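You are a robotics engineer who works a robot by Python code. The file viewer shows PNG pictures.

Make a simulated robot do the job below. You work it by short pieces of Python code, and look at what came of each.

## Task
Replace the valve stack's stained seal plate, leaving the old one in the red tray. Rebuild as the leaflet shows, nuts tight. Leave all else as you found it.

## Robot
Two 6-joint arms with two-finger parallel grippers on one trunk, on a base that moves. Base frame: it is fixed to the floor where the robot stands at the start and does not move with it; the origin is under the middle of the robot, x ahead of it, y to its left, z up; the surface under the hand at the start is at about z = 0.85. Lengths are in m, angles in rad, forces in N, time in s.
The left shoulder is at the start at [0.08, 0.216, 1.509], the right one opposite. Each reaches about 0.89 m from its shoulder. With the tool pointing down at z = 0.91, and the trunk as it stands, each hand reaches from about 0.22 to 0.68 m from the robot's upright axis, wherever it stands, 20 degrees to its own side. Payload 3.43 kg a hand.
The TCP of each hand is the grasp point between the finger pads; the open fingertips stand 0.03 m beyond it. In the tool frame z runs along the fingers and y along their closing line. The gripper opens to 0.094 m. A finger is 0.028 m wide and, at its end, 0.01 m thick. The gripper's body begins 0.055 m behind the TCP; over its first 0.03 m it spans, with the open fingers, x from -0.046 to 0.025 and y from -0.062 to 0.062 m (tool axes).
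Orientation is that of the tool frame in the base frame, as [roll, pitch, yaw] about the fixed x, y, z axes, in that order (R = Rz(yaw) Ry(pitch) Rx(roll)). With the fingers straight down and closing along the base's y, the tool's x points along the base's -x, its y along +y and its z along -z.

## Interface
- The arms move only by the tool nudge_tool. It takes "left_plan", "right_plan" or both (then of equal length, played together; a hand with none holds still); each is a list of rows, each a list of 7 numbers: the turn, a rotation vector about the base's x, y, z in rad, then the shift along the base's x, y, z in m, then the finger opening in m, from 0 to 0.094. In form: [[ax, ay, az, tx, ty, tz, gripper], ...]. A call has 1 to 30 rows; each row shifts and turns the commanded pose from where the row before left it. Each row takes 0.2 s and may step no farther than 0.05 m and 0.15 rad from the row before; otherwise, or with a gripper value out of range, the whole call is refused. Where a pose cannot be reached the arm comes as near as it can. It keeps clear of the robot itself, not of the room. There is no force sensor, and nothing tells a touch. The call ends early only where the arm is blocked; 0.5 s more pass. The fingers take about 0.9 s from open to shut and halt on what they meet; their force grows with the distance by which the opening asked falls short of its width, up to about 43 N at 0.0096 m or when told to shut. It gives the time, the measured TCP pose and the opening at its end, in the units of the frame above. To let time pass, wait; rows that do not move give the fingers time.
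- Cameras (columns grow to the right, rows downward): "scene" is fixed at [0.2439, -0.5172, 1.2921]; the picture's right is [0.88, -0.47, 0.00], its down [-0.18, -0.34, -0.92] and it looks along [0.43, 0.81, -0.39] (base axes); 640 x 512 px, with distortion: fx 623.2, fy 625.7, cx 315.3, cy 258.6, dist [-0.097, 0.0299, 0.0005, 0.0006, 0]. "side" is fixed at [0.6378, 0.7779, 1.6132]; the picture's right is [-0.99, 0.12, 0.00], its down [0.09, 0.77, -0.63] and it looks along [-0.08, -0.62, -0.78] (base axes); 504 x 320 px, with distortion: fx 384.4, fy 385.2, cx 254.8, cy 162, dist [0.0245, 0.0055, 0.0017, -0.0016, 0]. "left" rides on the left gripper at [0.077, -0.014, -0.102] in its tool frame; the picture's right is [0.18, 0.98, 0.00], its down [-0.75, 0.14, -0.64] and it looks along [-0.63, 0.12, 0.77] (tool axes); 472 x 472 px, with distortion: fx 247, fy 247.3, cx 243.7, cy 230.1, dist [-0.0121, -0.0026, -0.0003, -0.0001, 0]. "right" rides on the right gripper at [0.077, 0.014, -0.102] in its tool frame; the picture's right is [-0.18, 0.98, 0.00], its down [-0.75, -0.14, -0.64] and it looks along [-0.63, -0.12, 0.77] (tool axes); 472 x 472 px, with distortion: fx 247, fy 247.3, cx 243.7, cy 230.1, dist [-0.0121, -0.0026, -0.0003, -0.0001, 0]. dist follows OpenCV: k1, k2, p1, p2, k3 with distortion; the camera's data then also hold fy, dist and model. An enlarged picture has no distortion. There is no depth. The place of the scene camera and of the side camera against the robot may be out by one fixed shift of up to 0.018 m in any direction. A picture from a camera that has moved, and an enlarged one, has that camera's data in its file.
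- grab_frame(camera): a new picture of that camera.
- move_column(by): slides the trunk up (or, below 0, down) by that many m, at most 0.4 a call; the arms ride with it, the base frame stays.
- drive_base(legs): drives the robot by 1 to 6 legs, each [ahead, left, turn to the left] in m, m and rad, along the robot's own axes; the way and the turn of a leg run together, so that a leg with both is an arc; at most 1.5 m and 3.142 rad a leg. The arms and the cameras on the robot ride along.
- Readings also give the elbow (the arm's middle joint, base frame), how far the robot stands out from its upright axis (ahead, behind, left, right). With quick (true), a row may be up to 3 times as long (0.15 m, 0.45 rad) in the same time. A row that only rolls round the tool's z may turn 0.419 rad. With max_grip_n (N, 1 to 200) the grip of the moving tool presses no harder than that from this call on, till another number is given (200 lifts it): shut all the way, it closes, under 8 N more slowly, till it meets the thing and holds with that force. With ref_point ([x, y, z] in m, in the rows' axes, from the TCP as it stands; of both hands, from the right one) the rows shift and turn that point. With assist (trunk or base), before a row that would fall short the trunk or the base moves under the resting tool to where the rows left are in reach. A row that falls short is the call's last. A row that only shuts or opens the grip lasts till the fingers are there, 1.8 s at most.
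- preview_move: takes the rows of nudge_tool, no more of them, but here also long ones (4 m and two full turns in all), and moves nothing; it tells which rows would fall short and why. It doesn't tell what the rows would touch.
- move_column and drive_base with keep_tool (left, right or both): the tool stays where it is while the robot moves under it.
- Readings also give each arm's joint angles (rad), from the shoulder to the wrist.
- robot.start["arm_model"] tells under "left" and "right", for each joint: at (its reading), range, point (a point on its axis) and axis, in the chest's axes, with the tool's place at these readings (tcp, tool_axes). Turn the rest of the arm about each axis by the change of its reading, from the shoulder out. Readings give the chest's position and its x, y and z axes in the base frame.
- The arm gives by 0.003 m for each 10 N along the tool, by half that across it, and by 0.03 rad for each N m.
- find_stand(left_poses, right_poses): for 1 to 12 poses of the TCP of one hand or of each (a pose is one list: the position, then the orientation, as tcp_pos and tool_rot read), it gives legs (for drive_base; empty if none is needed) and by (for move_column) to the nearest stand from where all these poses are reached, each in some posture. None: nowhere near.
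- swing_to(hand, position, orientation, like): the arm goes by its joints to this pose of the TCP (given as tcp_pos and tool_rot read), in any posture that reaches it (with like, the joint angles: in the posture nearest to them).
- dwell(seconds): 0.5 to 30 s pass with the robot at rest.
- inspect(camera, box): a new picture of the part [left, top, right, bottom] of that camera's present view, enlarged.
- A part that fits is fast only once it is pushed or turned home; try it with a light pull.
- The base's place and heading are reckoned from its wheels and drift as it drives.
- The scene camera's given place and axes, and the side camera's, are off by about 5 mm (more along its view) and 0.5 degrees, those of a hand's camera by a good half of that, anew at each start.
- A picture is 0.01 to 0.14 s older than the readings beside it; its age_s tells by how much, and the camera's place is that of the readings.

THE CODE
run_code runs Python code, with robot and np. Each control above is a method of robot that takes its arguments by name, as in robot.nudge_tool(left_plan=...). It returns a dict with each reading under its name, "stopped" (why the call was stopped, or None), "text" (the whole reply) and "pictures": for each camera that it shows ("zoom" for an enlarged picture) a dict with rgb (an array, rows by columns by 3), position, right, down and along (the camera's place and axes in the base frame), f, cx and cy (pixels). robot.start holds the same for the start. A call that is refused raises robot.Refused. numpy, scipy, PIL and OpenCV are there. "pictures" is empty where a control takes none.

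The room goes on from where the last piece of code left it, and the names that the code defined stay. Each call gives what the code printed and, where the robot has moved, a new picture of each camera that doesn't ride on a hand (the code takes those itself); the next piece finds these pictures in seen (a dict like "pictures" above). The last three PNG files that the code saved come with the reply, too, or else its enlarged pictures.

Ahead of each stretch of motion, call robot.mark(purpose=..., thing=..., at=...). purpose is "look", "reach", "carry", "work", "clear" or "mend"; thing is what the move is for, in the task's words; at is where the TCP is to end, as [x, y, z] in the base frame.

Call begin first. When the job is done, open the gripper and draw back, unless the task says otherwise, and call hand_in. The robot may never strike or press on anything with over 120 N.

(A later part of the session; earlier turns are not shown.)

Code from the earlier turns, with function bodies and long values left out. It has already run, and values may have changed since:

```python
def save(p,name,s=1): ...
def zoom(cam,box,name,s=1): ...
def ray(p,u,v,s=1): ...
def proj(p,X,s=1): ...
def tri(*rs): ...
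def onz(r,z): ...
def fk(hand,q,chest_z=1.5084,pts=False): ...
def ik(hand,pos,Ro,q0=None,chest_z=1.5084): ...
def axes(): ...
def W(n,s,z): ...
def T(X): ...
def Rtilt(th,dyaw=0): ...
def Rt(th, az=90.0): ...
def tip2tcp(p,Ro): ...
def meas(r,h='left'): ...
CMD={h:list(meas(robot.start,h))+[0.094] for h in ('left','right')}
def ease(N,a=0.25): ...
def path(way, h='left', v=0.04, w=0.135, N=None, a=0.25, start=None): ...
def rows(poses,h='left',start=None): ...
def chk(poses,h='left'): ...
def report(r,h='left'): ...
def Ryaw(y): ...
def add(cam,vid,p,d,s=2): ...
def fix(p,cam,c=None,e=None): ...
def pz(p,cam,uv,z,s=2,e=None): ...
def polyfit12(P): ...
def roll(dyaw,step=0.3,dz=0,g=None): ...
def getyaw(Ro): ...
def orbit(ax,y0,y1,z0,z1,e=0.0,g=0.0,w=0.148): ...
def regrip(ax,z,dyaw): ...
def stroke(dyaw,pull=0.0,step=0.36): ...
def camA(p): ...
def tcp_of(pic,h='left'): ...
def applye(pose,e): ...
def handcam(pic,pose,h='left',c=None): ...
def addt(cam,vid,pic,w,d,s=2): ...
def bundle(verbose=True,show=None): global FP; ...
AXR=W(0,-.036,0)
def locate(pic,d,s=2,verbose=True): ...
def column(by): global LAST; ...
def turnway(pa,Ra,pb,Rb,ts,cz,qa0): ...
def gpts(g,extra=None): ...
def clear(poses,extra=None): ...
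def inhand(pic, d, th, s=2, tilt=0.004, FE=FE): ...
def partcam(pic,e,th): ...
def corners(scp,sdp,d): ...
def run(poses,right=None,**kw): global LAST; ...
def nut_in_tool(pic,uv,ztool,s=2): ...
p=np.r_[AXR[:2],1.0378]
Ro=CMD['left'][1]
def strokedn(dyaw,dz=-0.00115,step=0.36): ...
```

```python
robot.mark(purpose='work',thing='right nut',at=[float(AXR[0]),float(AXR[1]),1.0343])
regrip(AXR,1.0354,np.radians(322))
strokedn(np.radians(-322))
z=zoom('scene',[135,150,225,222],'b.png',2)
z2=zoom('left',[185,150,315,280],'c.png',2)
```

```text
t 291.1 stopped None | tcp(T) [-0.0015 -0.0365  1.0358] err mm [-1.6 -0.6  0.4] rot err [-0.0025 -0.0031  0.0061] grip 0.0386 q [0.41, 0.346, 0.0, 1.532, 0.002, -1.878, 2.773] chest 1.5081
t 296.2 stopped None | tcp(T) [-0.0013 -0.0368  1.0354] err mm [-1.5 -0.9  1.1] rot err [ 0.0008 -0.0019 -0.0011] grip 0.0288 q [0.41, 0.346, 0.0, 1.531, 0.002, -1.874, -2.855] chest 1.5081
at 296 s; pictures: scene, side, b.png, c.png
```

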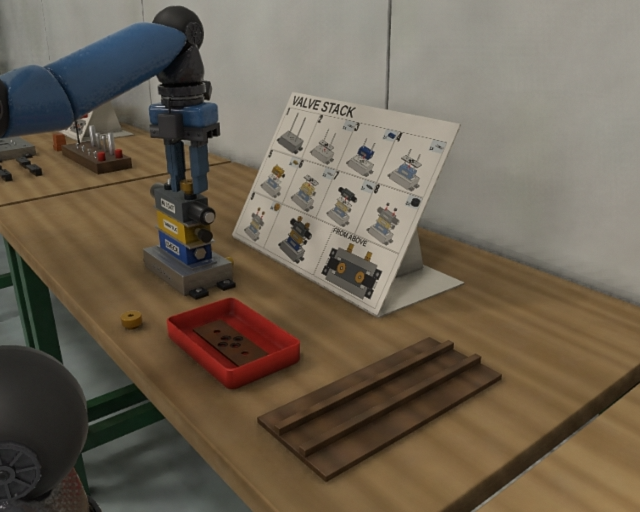

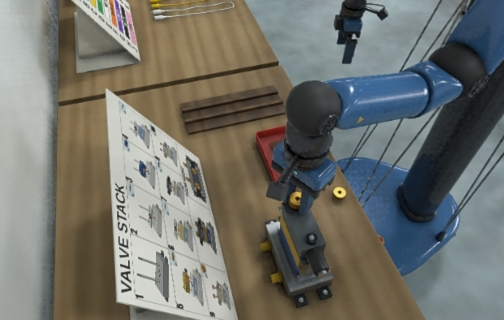

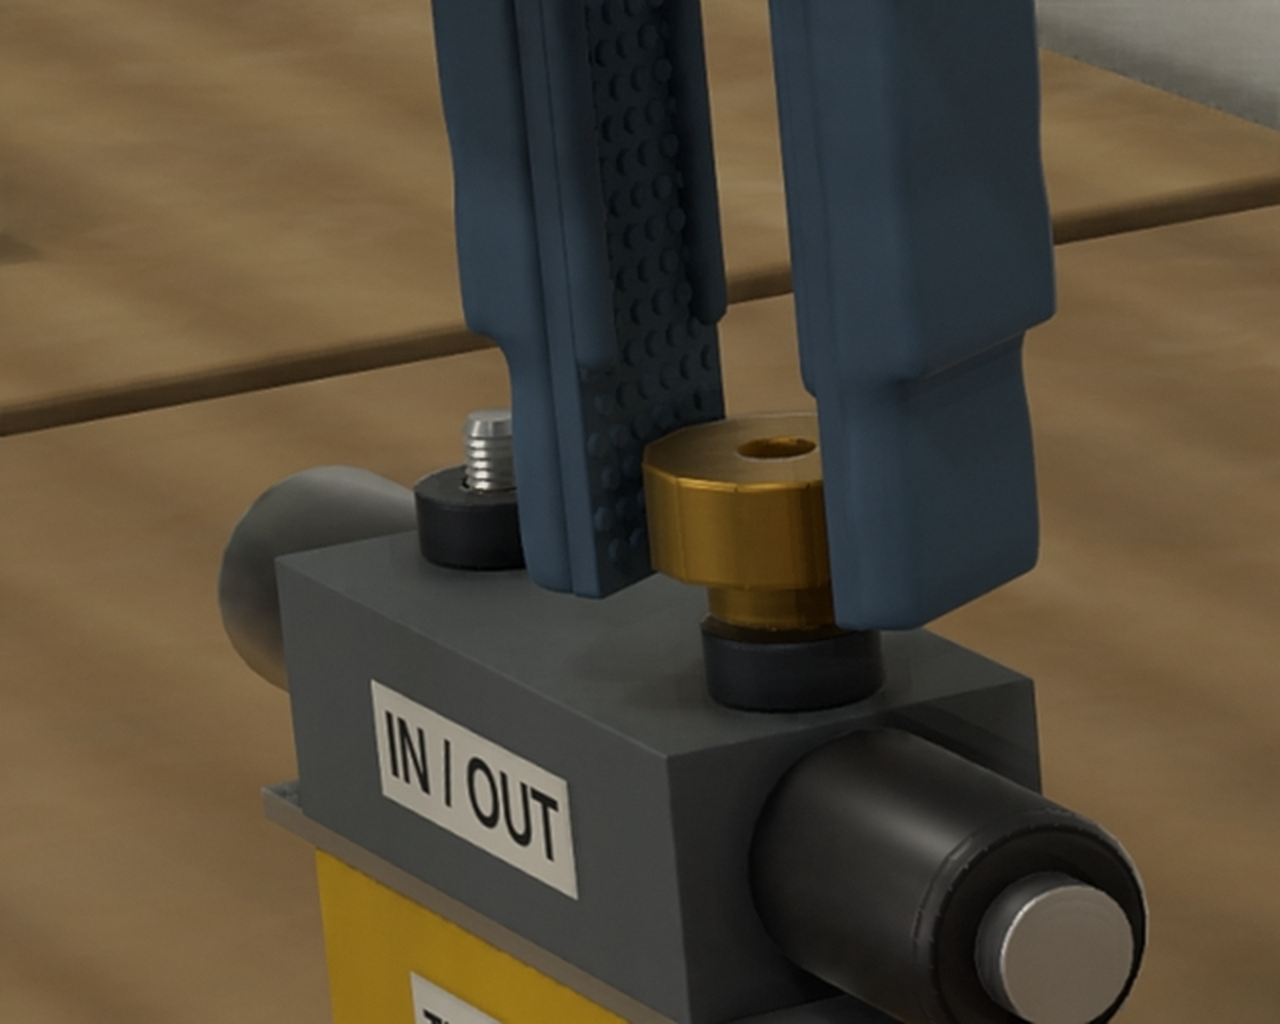

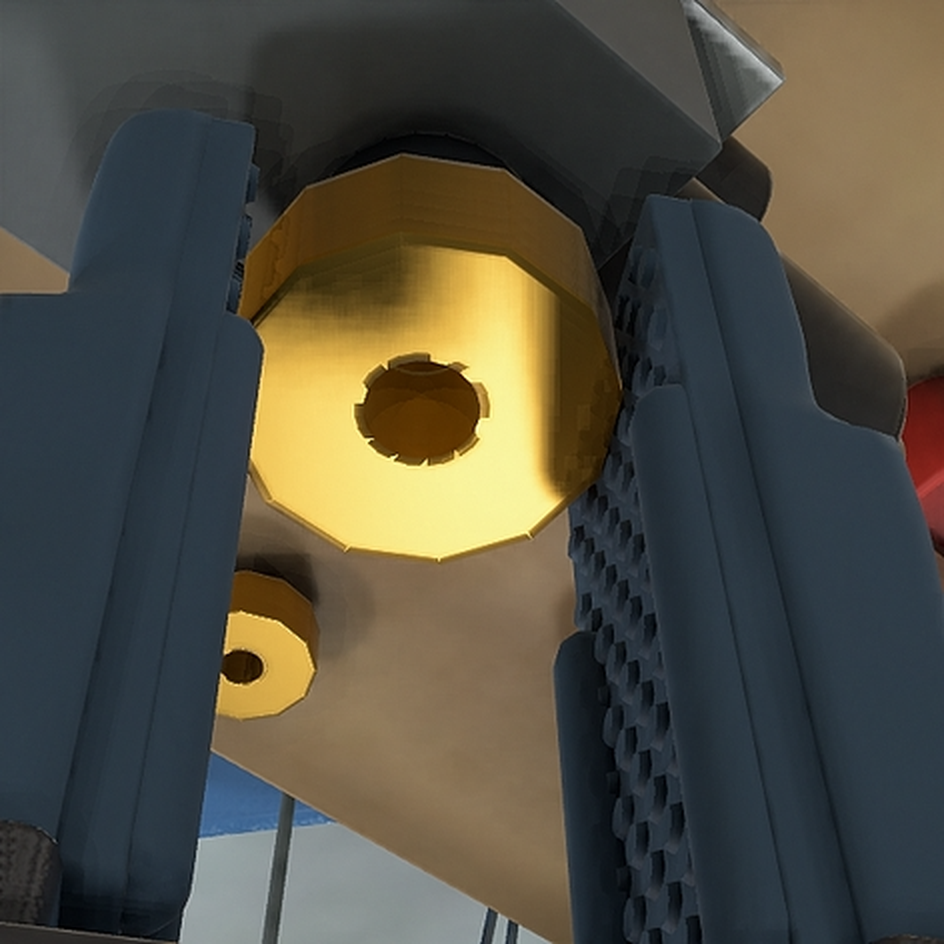

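```python
z=zoom('scene',[175,180,205,204],'b.png',2)
z2=zoom('left',[215,150,275,210],'c.png',2)
import os
print(sorted(os.listdir('.'))[:200])
```

```text
['.link', '.mark', '.new', '.shown', 'a.png', 'b.png', 'c.png', 'l.png', 'now.json', 'pics', 'printed.txt', 'r.png', 'z.png']
at 296 s; pictures: b.png, c.png
```

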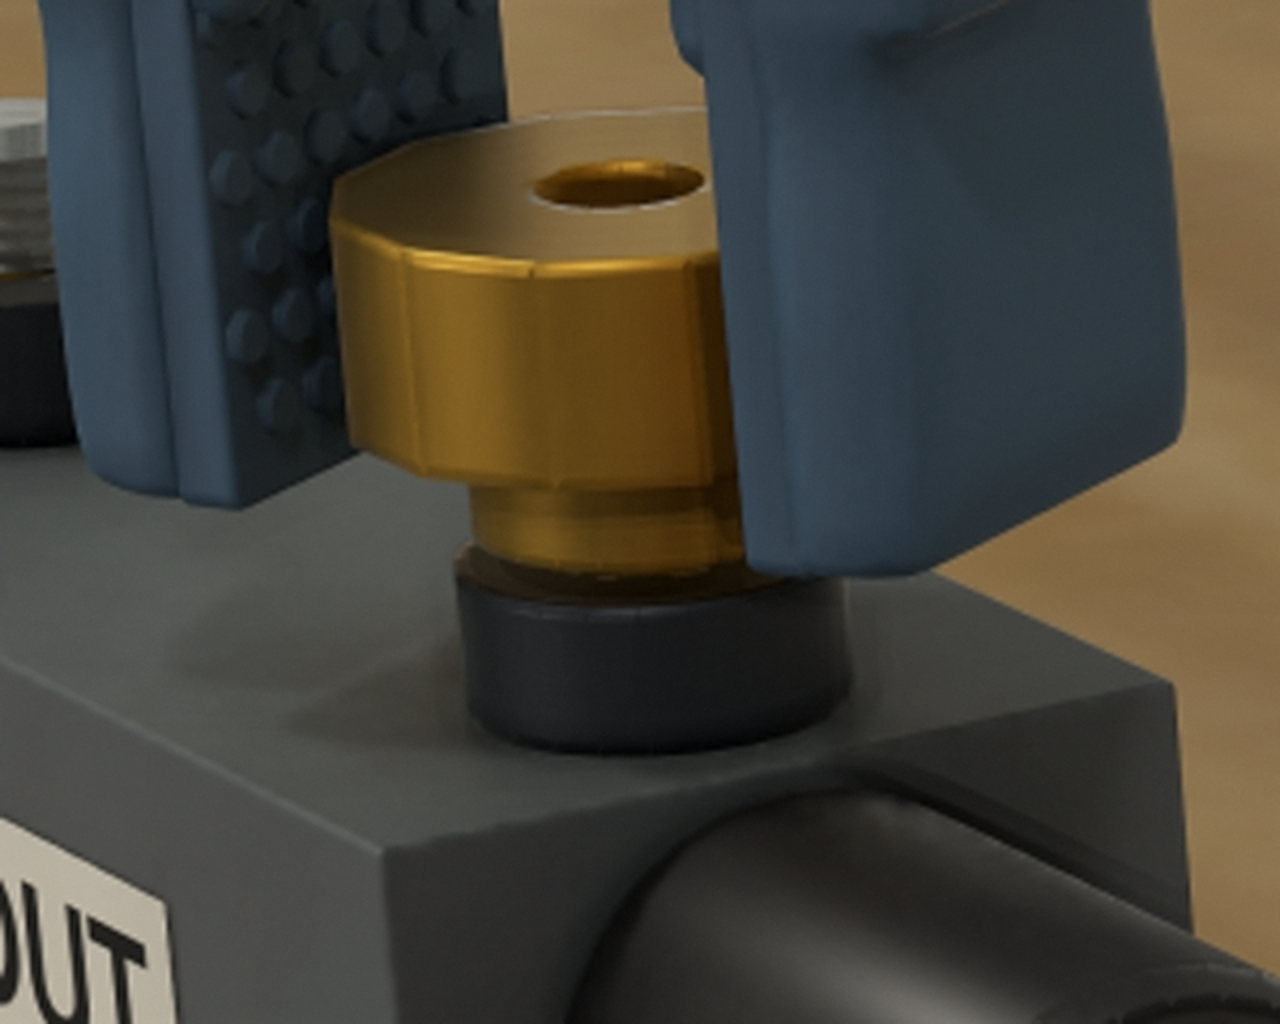

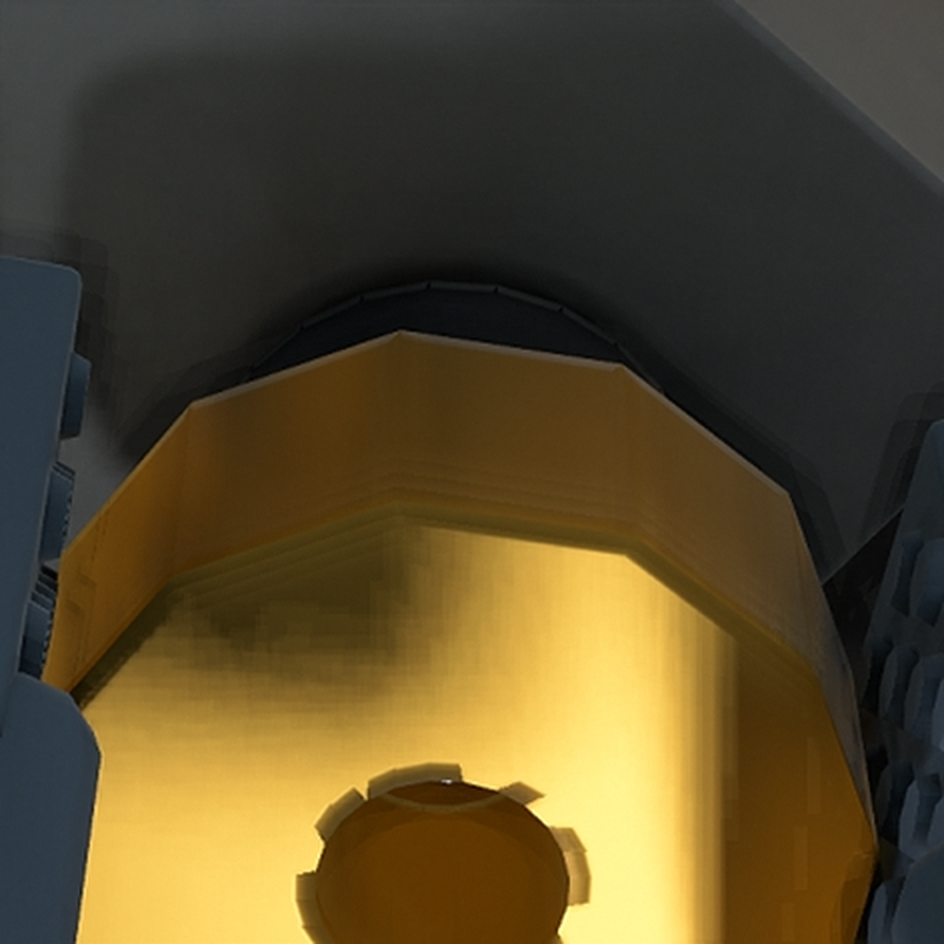

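```python
robot.mark(purpose='work',thing='right nut',at=[float(AXR[0]),float(AXR[1]),1.0331])
regrip(AXR,1.0342,np.radians(330))
strokedn(np.radians(-330),step=0.32)
z=zoom('scene',[135,150,225,222],'a.png',2)
z=zoom('scene',[175,180,205,204],'b.png',2)
z2=zoom('left',[185,150,315,280],'c.png',2)
```

```text
t 301.2 stopped None | tcp(T) [-0.0006 -0.0356  1.0334] err mm [-0.8  0.3 -0.8] rot err [0.0022 0.0024 0.0055] grip 0.039 q [0.41, 0.346, 0.0, 1.529, -0.003, -1.874, 2.911] chest 1.5081
t 306.8 stopped None | tcp(T) [-0.0001 -0.0364  1.0328] err mm [-0.3 -0.5 -0.3] rot err [-0.0037  0.0034  0.0079] grip 0.0271 q [0.408, 0.347, 0.0, 1.522, 0.0, -1.873, -2.845] chest 1.5082
at 307 s; pictures: scene, side, a.png, b.png, c.png
```

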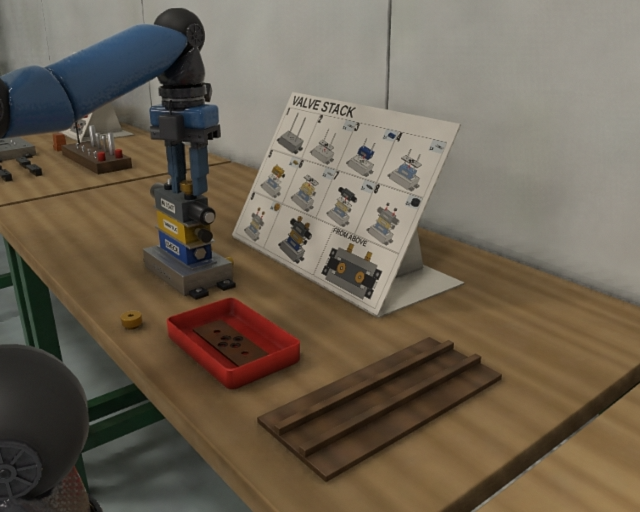

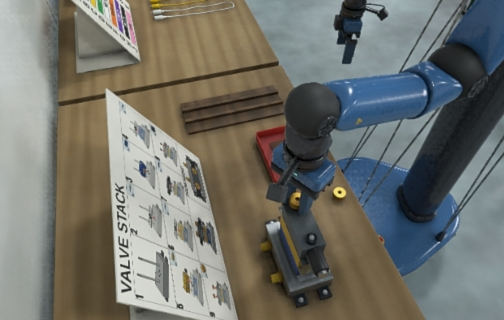

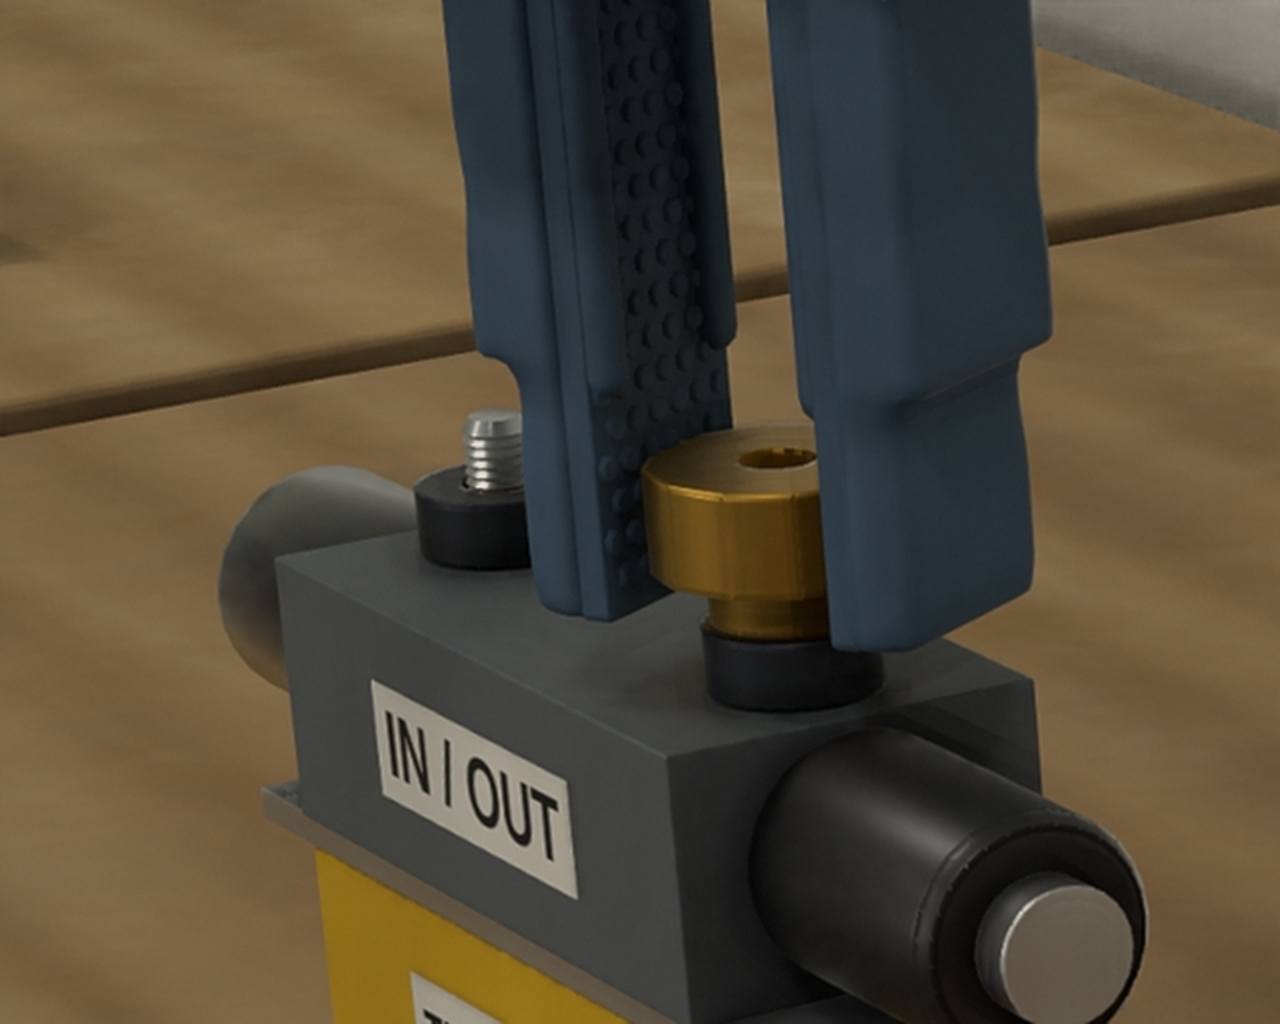

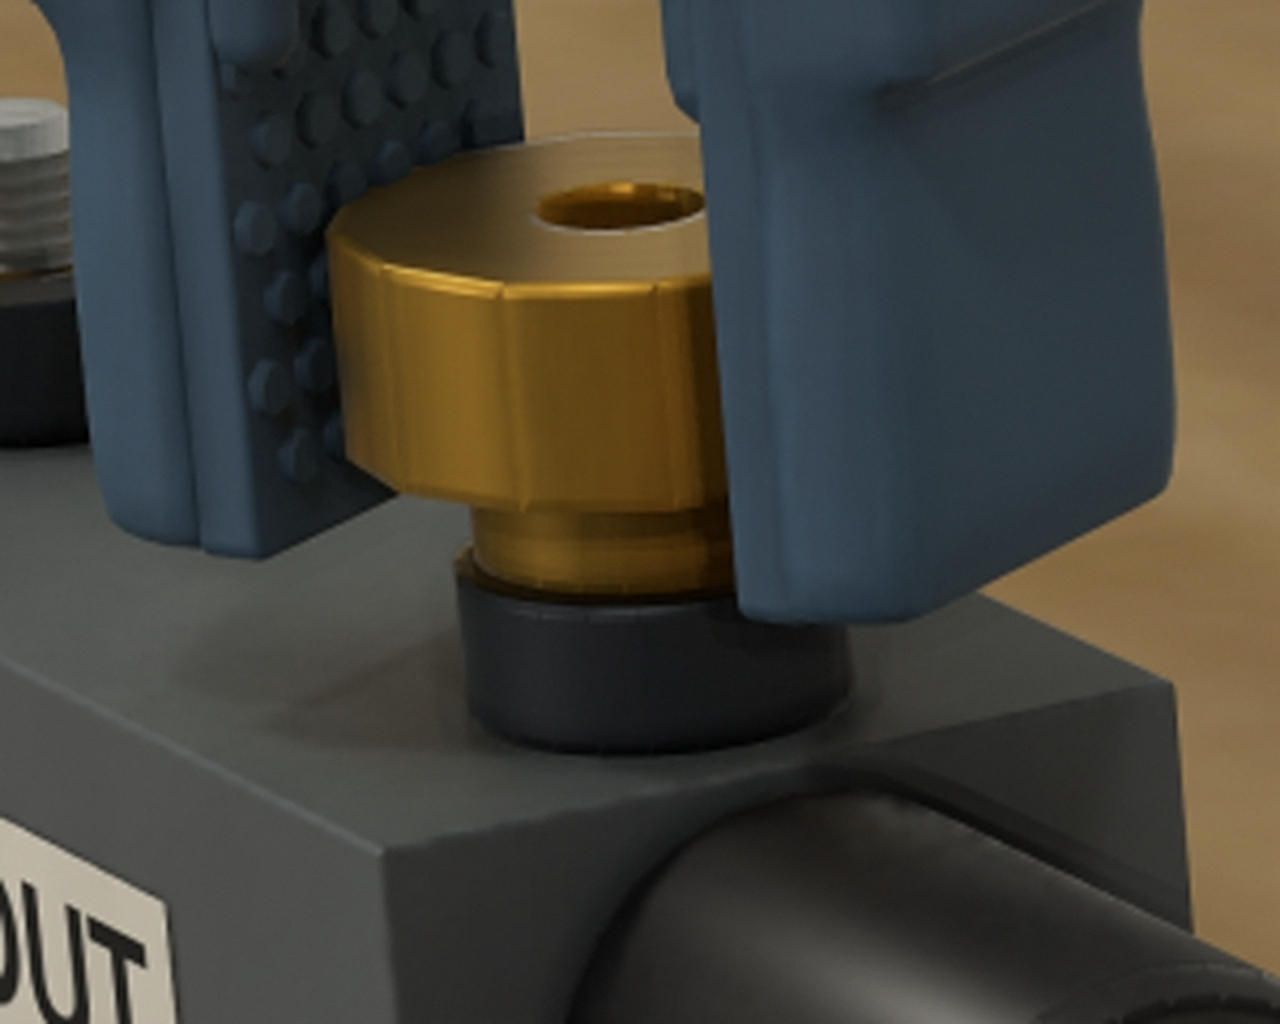

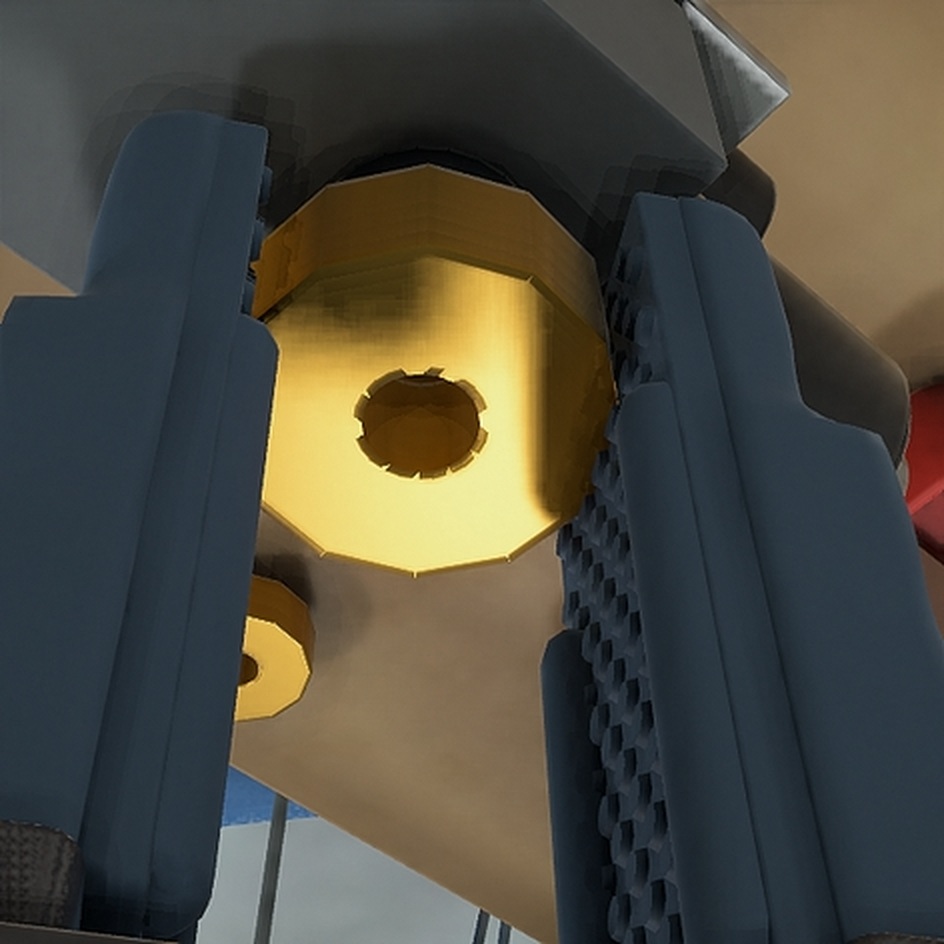

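```python
robot.mark(purpose='work',thing='right nut',at=[float(AXR[0]),float(AXR[1]),1.0330])
regrip(AXR,1.0333,np.radians(202))
z2=zoom('left',[185,150,315,280],'a.png',2)
strokedn(np.radians(-90),dz=-0.0003,step=0.2)
print(np.degrees(getyaw(CMD['left'][1])))
z=zoom('scene',[175,180,205,204],'b.png',2)
z2=zoom('left',[185,150,315,280],'c.png',2)
```

```text
t 310.7 stopped None | tcp(T) [-0.0006 -0.0348  1.033 ] err mm [-0.7  1.1 -0.3] rot err [ 0.0038 -0.0013  0.0035] grip 0.0389 q [0.41, 0.344, 0.0, 1.529, -0.002, -1.869, 0.675] chest 1.5082
t 313.7 stopped None | tcp(T) [-0.0003 -0.0362  1.0325] err mm [-0.5 -0.3 -0.5] rot err [-0.0046 -0.001   0.0061] grip 0.0289 q [0.412, 0.344, 0.0, 1.525, 0.003, -1.868, -0.892] chest 1.509
-28.000000000000114
at 314 s; pictures: scene, side, a.png, b.png, c.png
```

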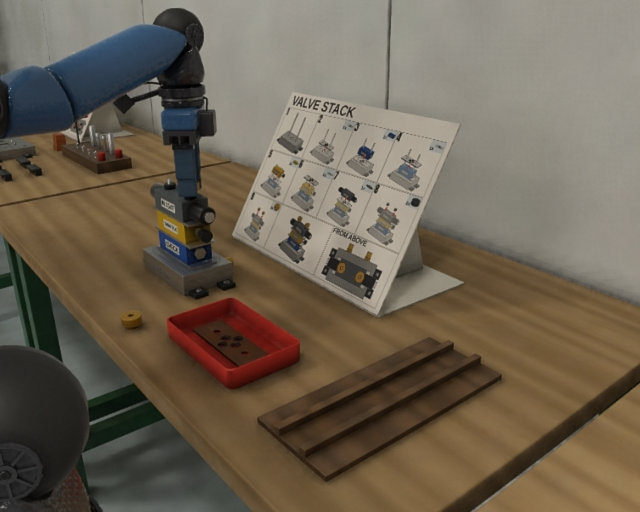

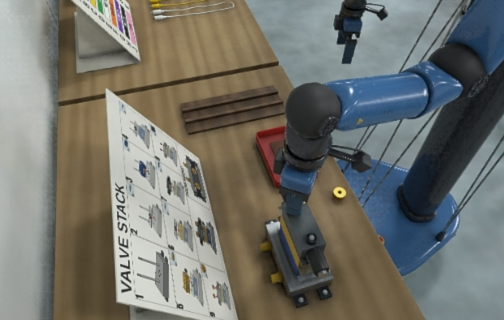

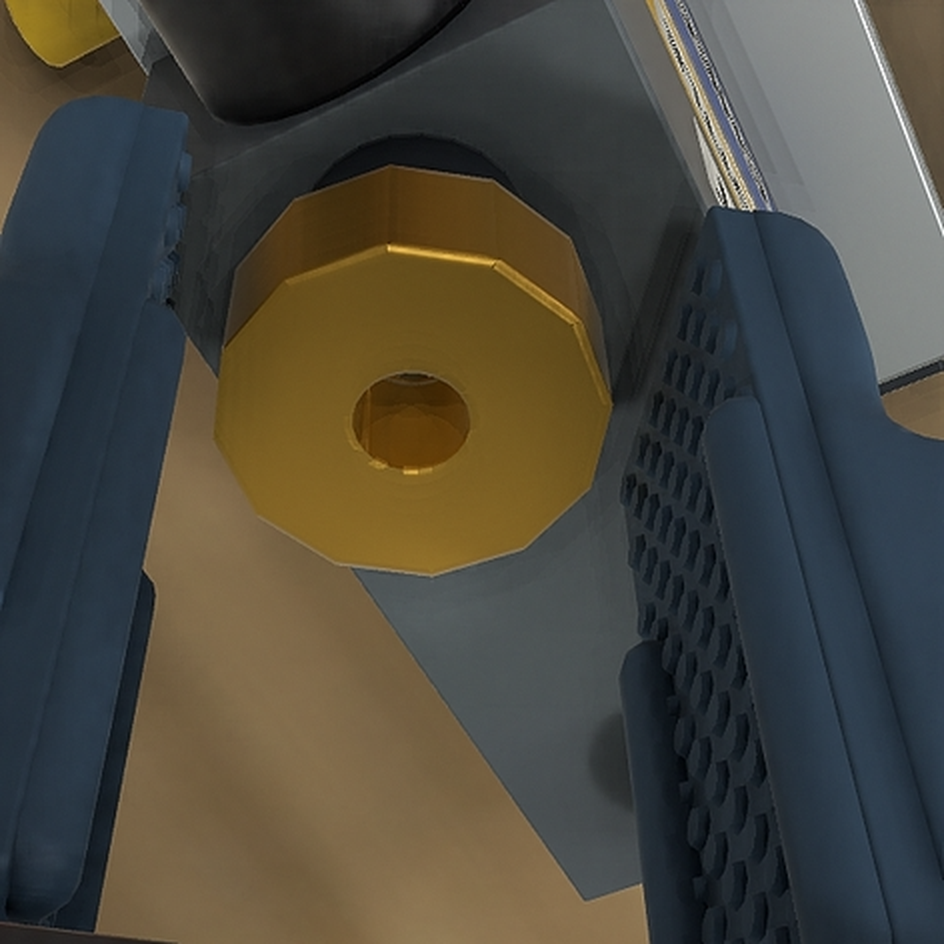

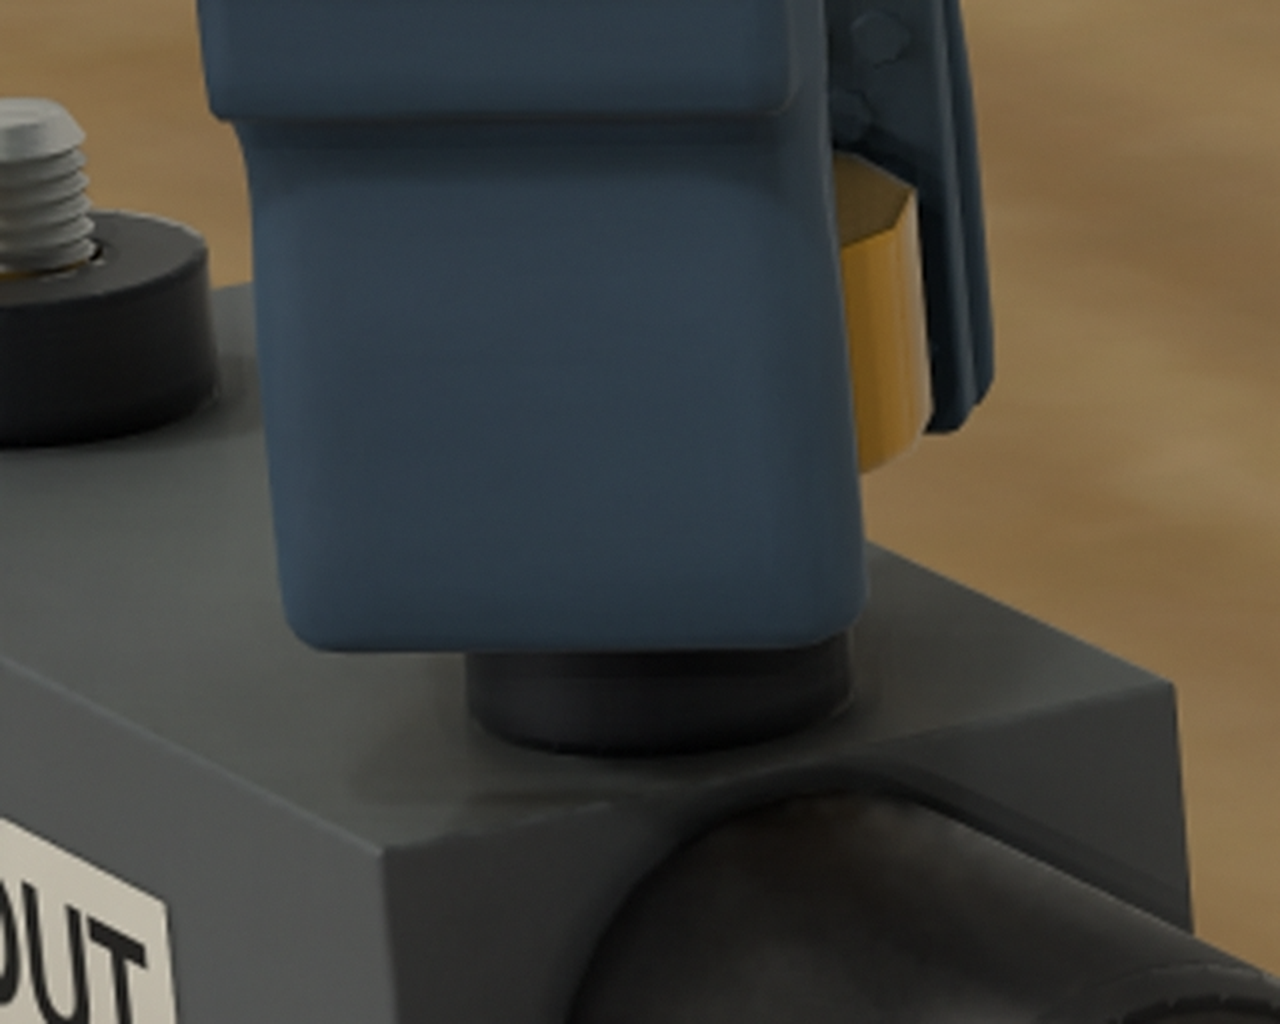

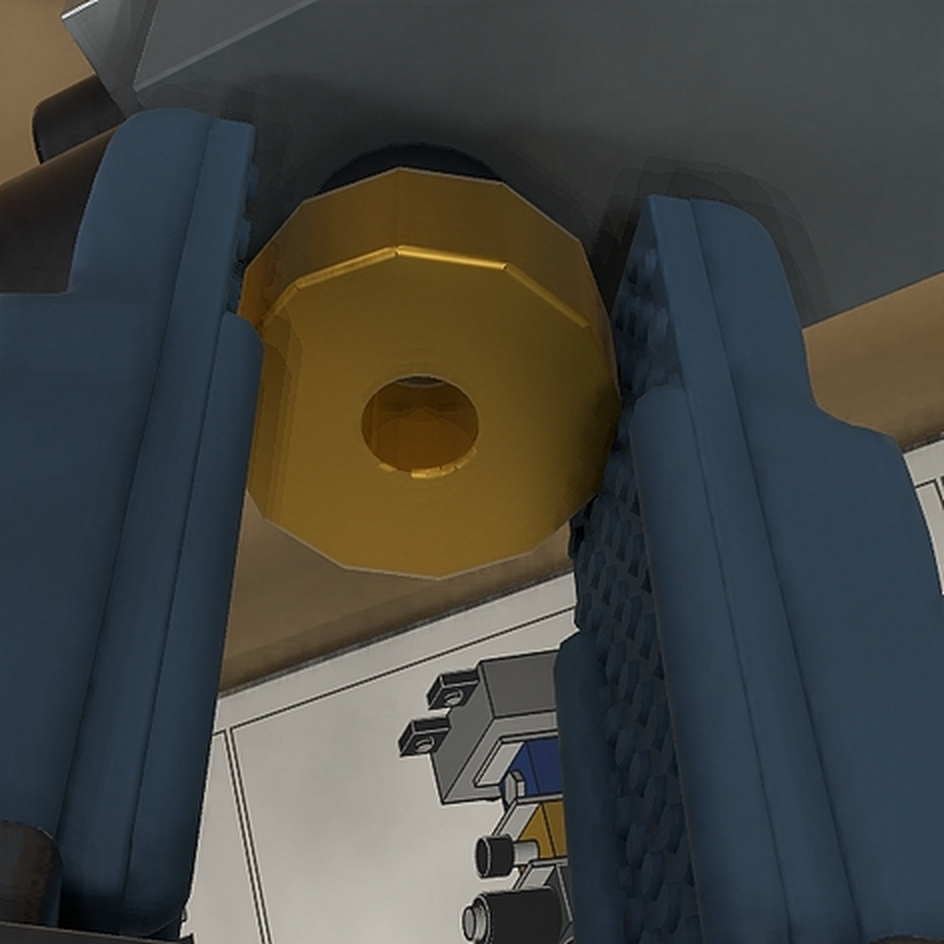

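```python
run(roll(np.radians(-50),0.16,dz=-0.0002))
print(np.degrees(getyaw(CMD['left'][1])))
z=zoom('scene',[175,180,205,204],'b.png',2)
z2=zoom('left',[185,150,315,280],'c.png',2)
z2=zoom('left',[221,186,265,230],'a.png',2)
```

```text
t 315.4 stopped None | tcp(T) [-0.0006 -0.0353  1.0326] err mm [-0.8  0.6 -0.2] rot err [-0.0018 -0.001   0.0248] grip 0.0274 q [0.412, 0.346, 0.0, 1.525, 0.002, -1.869, -1.749] chest 1.5086
-78.00000000000011
at 315 s; pictures: scene, side, b.png, c.png, a.png
```

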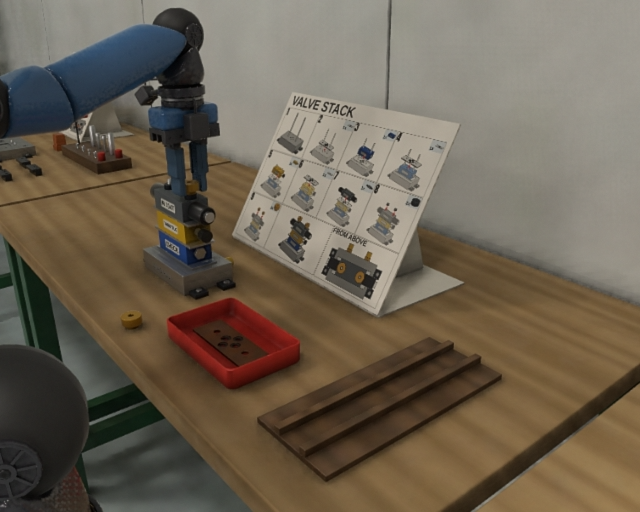

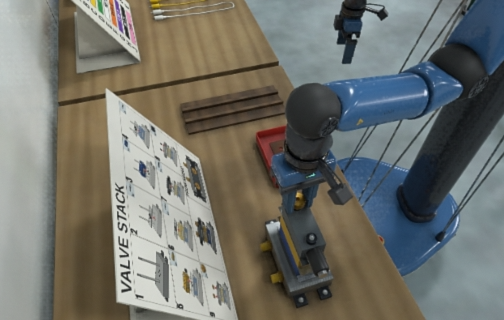

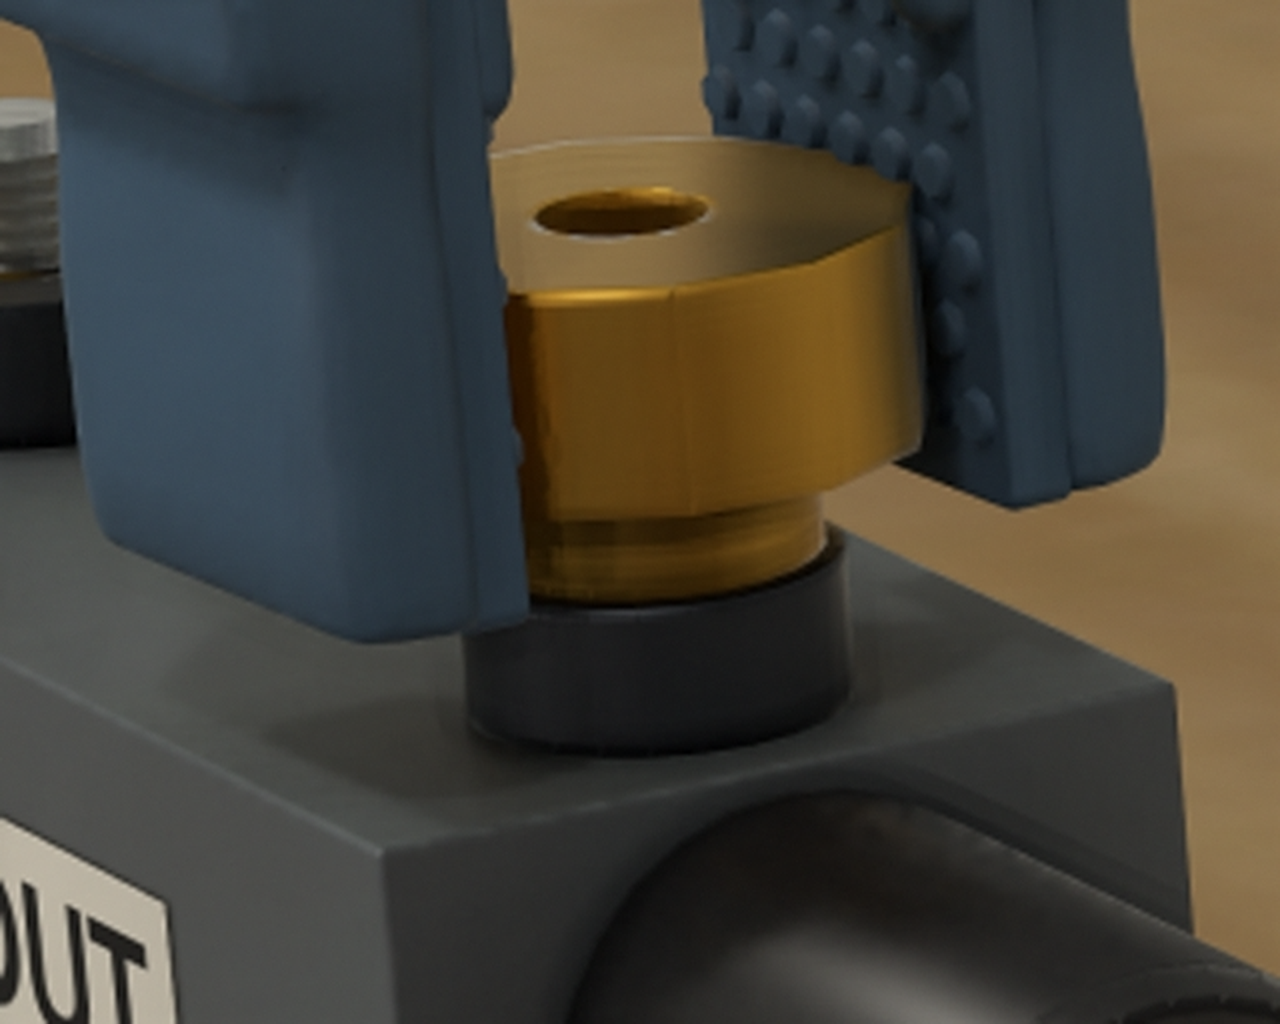

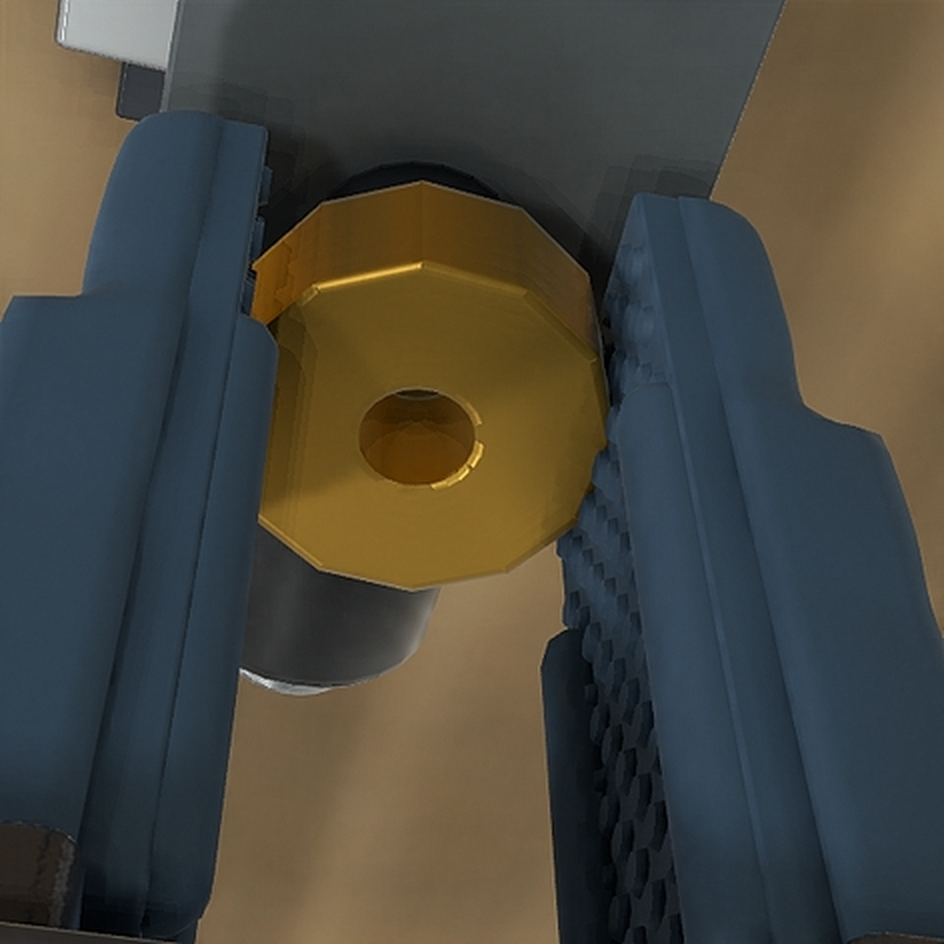

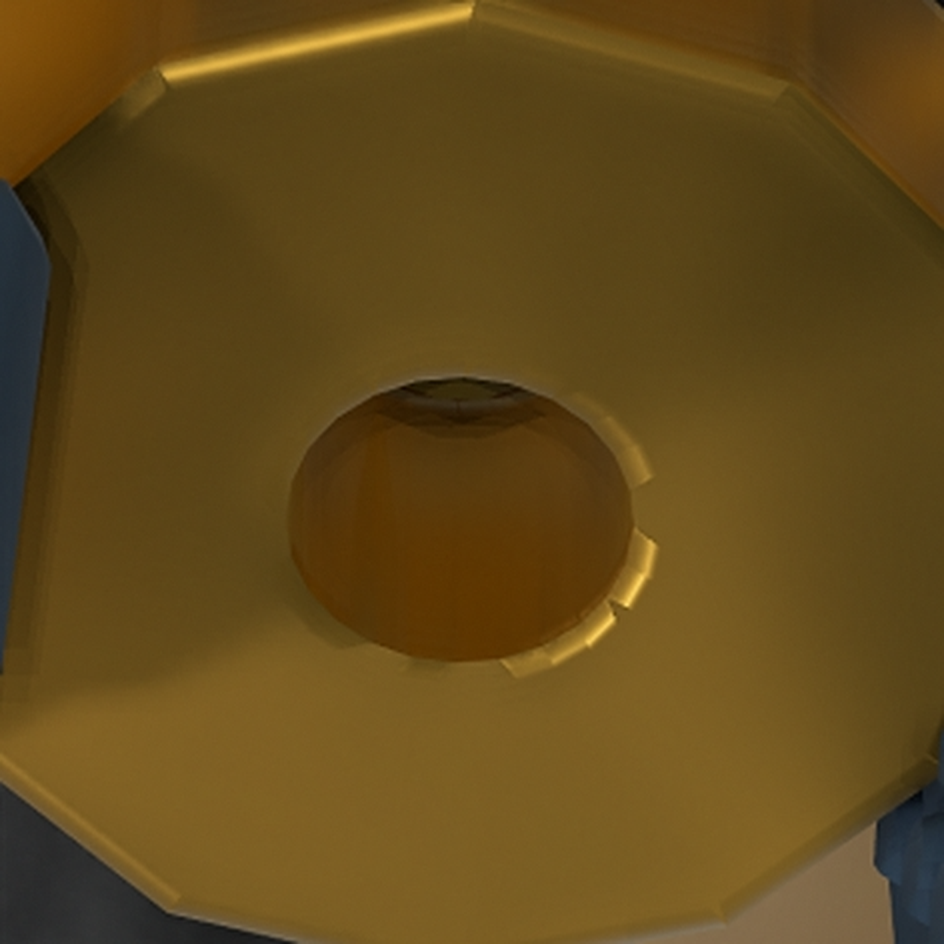

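```python
run(roll(np.radians(-30),0.12))
print(np.degrees(getyaw(CMD['left'][1])))
z=zoom('scene',[175,180,205,204],'b.png',2)
z2=zoom('left',[185,150,315,280],'c.png',2)
z2=zoom('left',[221,186,265,230],'a.png',2)
```

```text
t 316.8 stopped None | tcp(T) [-0.0003 -0.0362  1.0324] err mm [-0.5 -0.3 -0.4] rot err [-0.0027 -0.0019  0.0154] grip 0.0289 q [0.41, 0.346, 0.0, 1.524, 0.003, -1.871, -2.278] chest 1.5085
-108.00000000000011
at 317 s; pictures: scene, side, b.png, c.png, a.png
```

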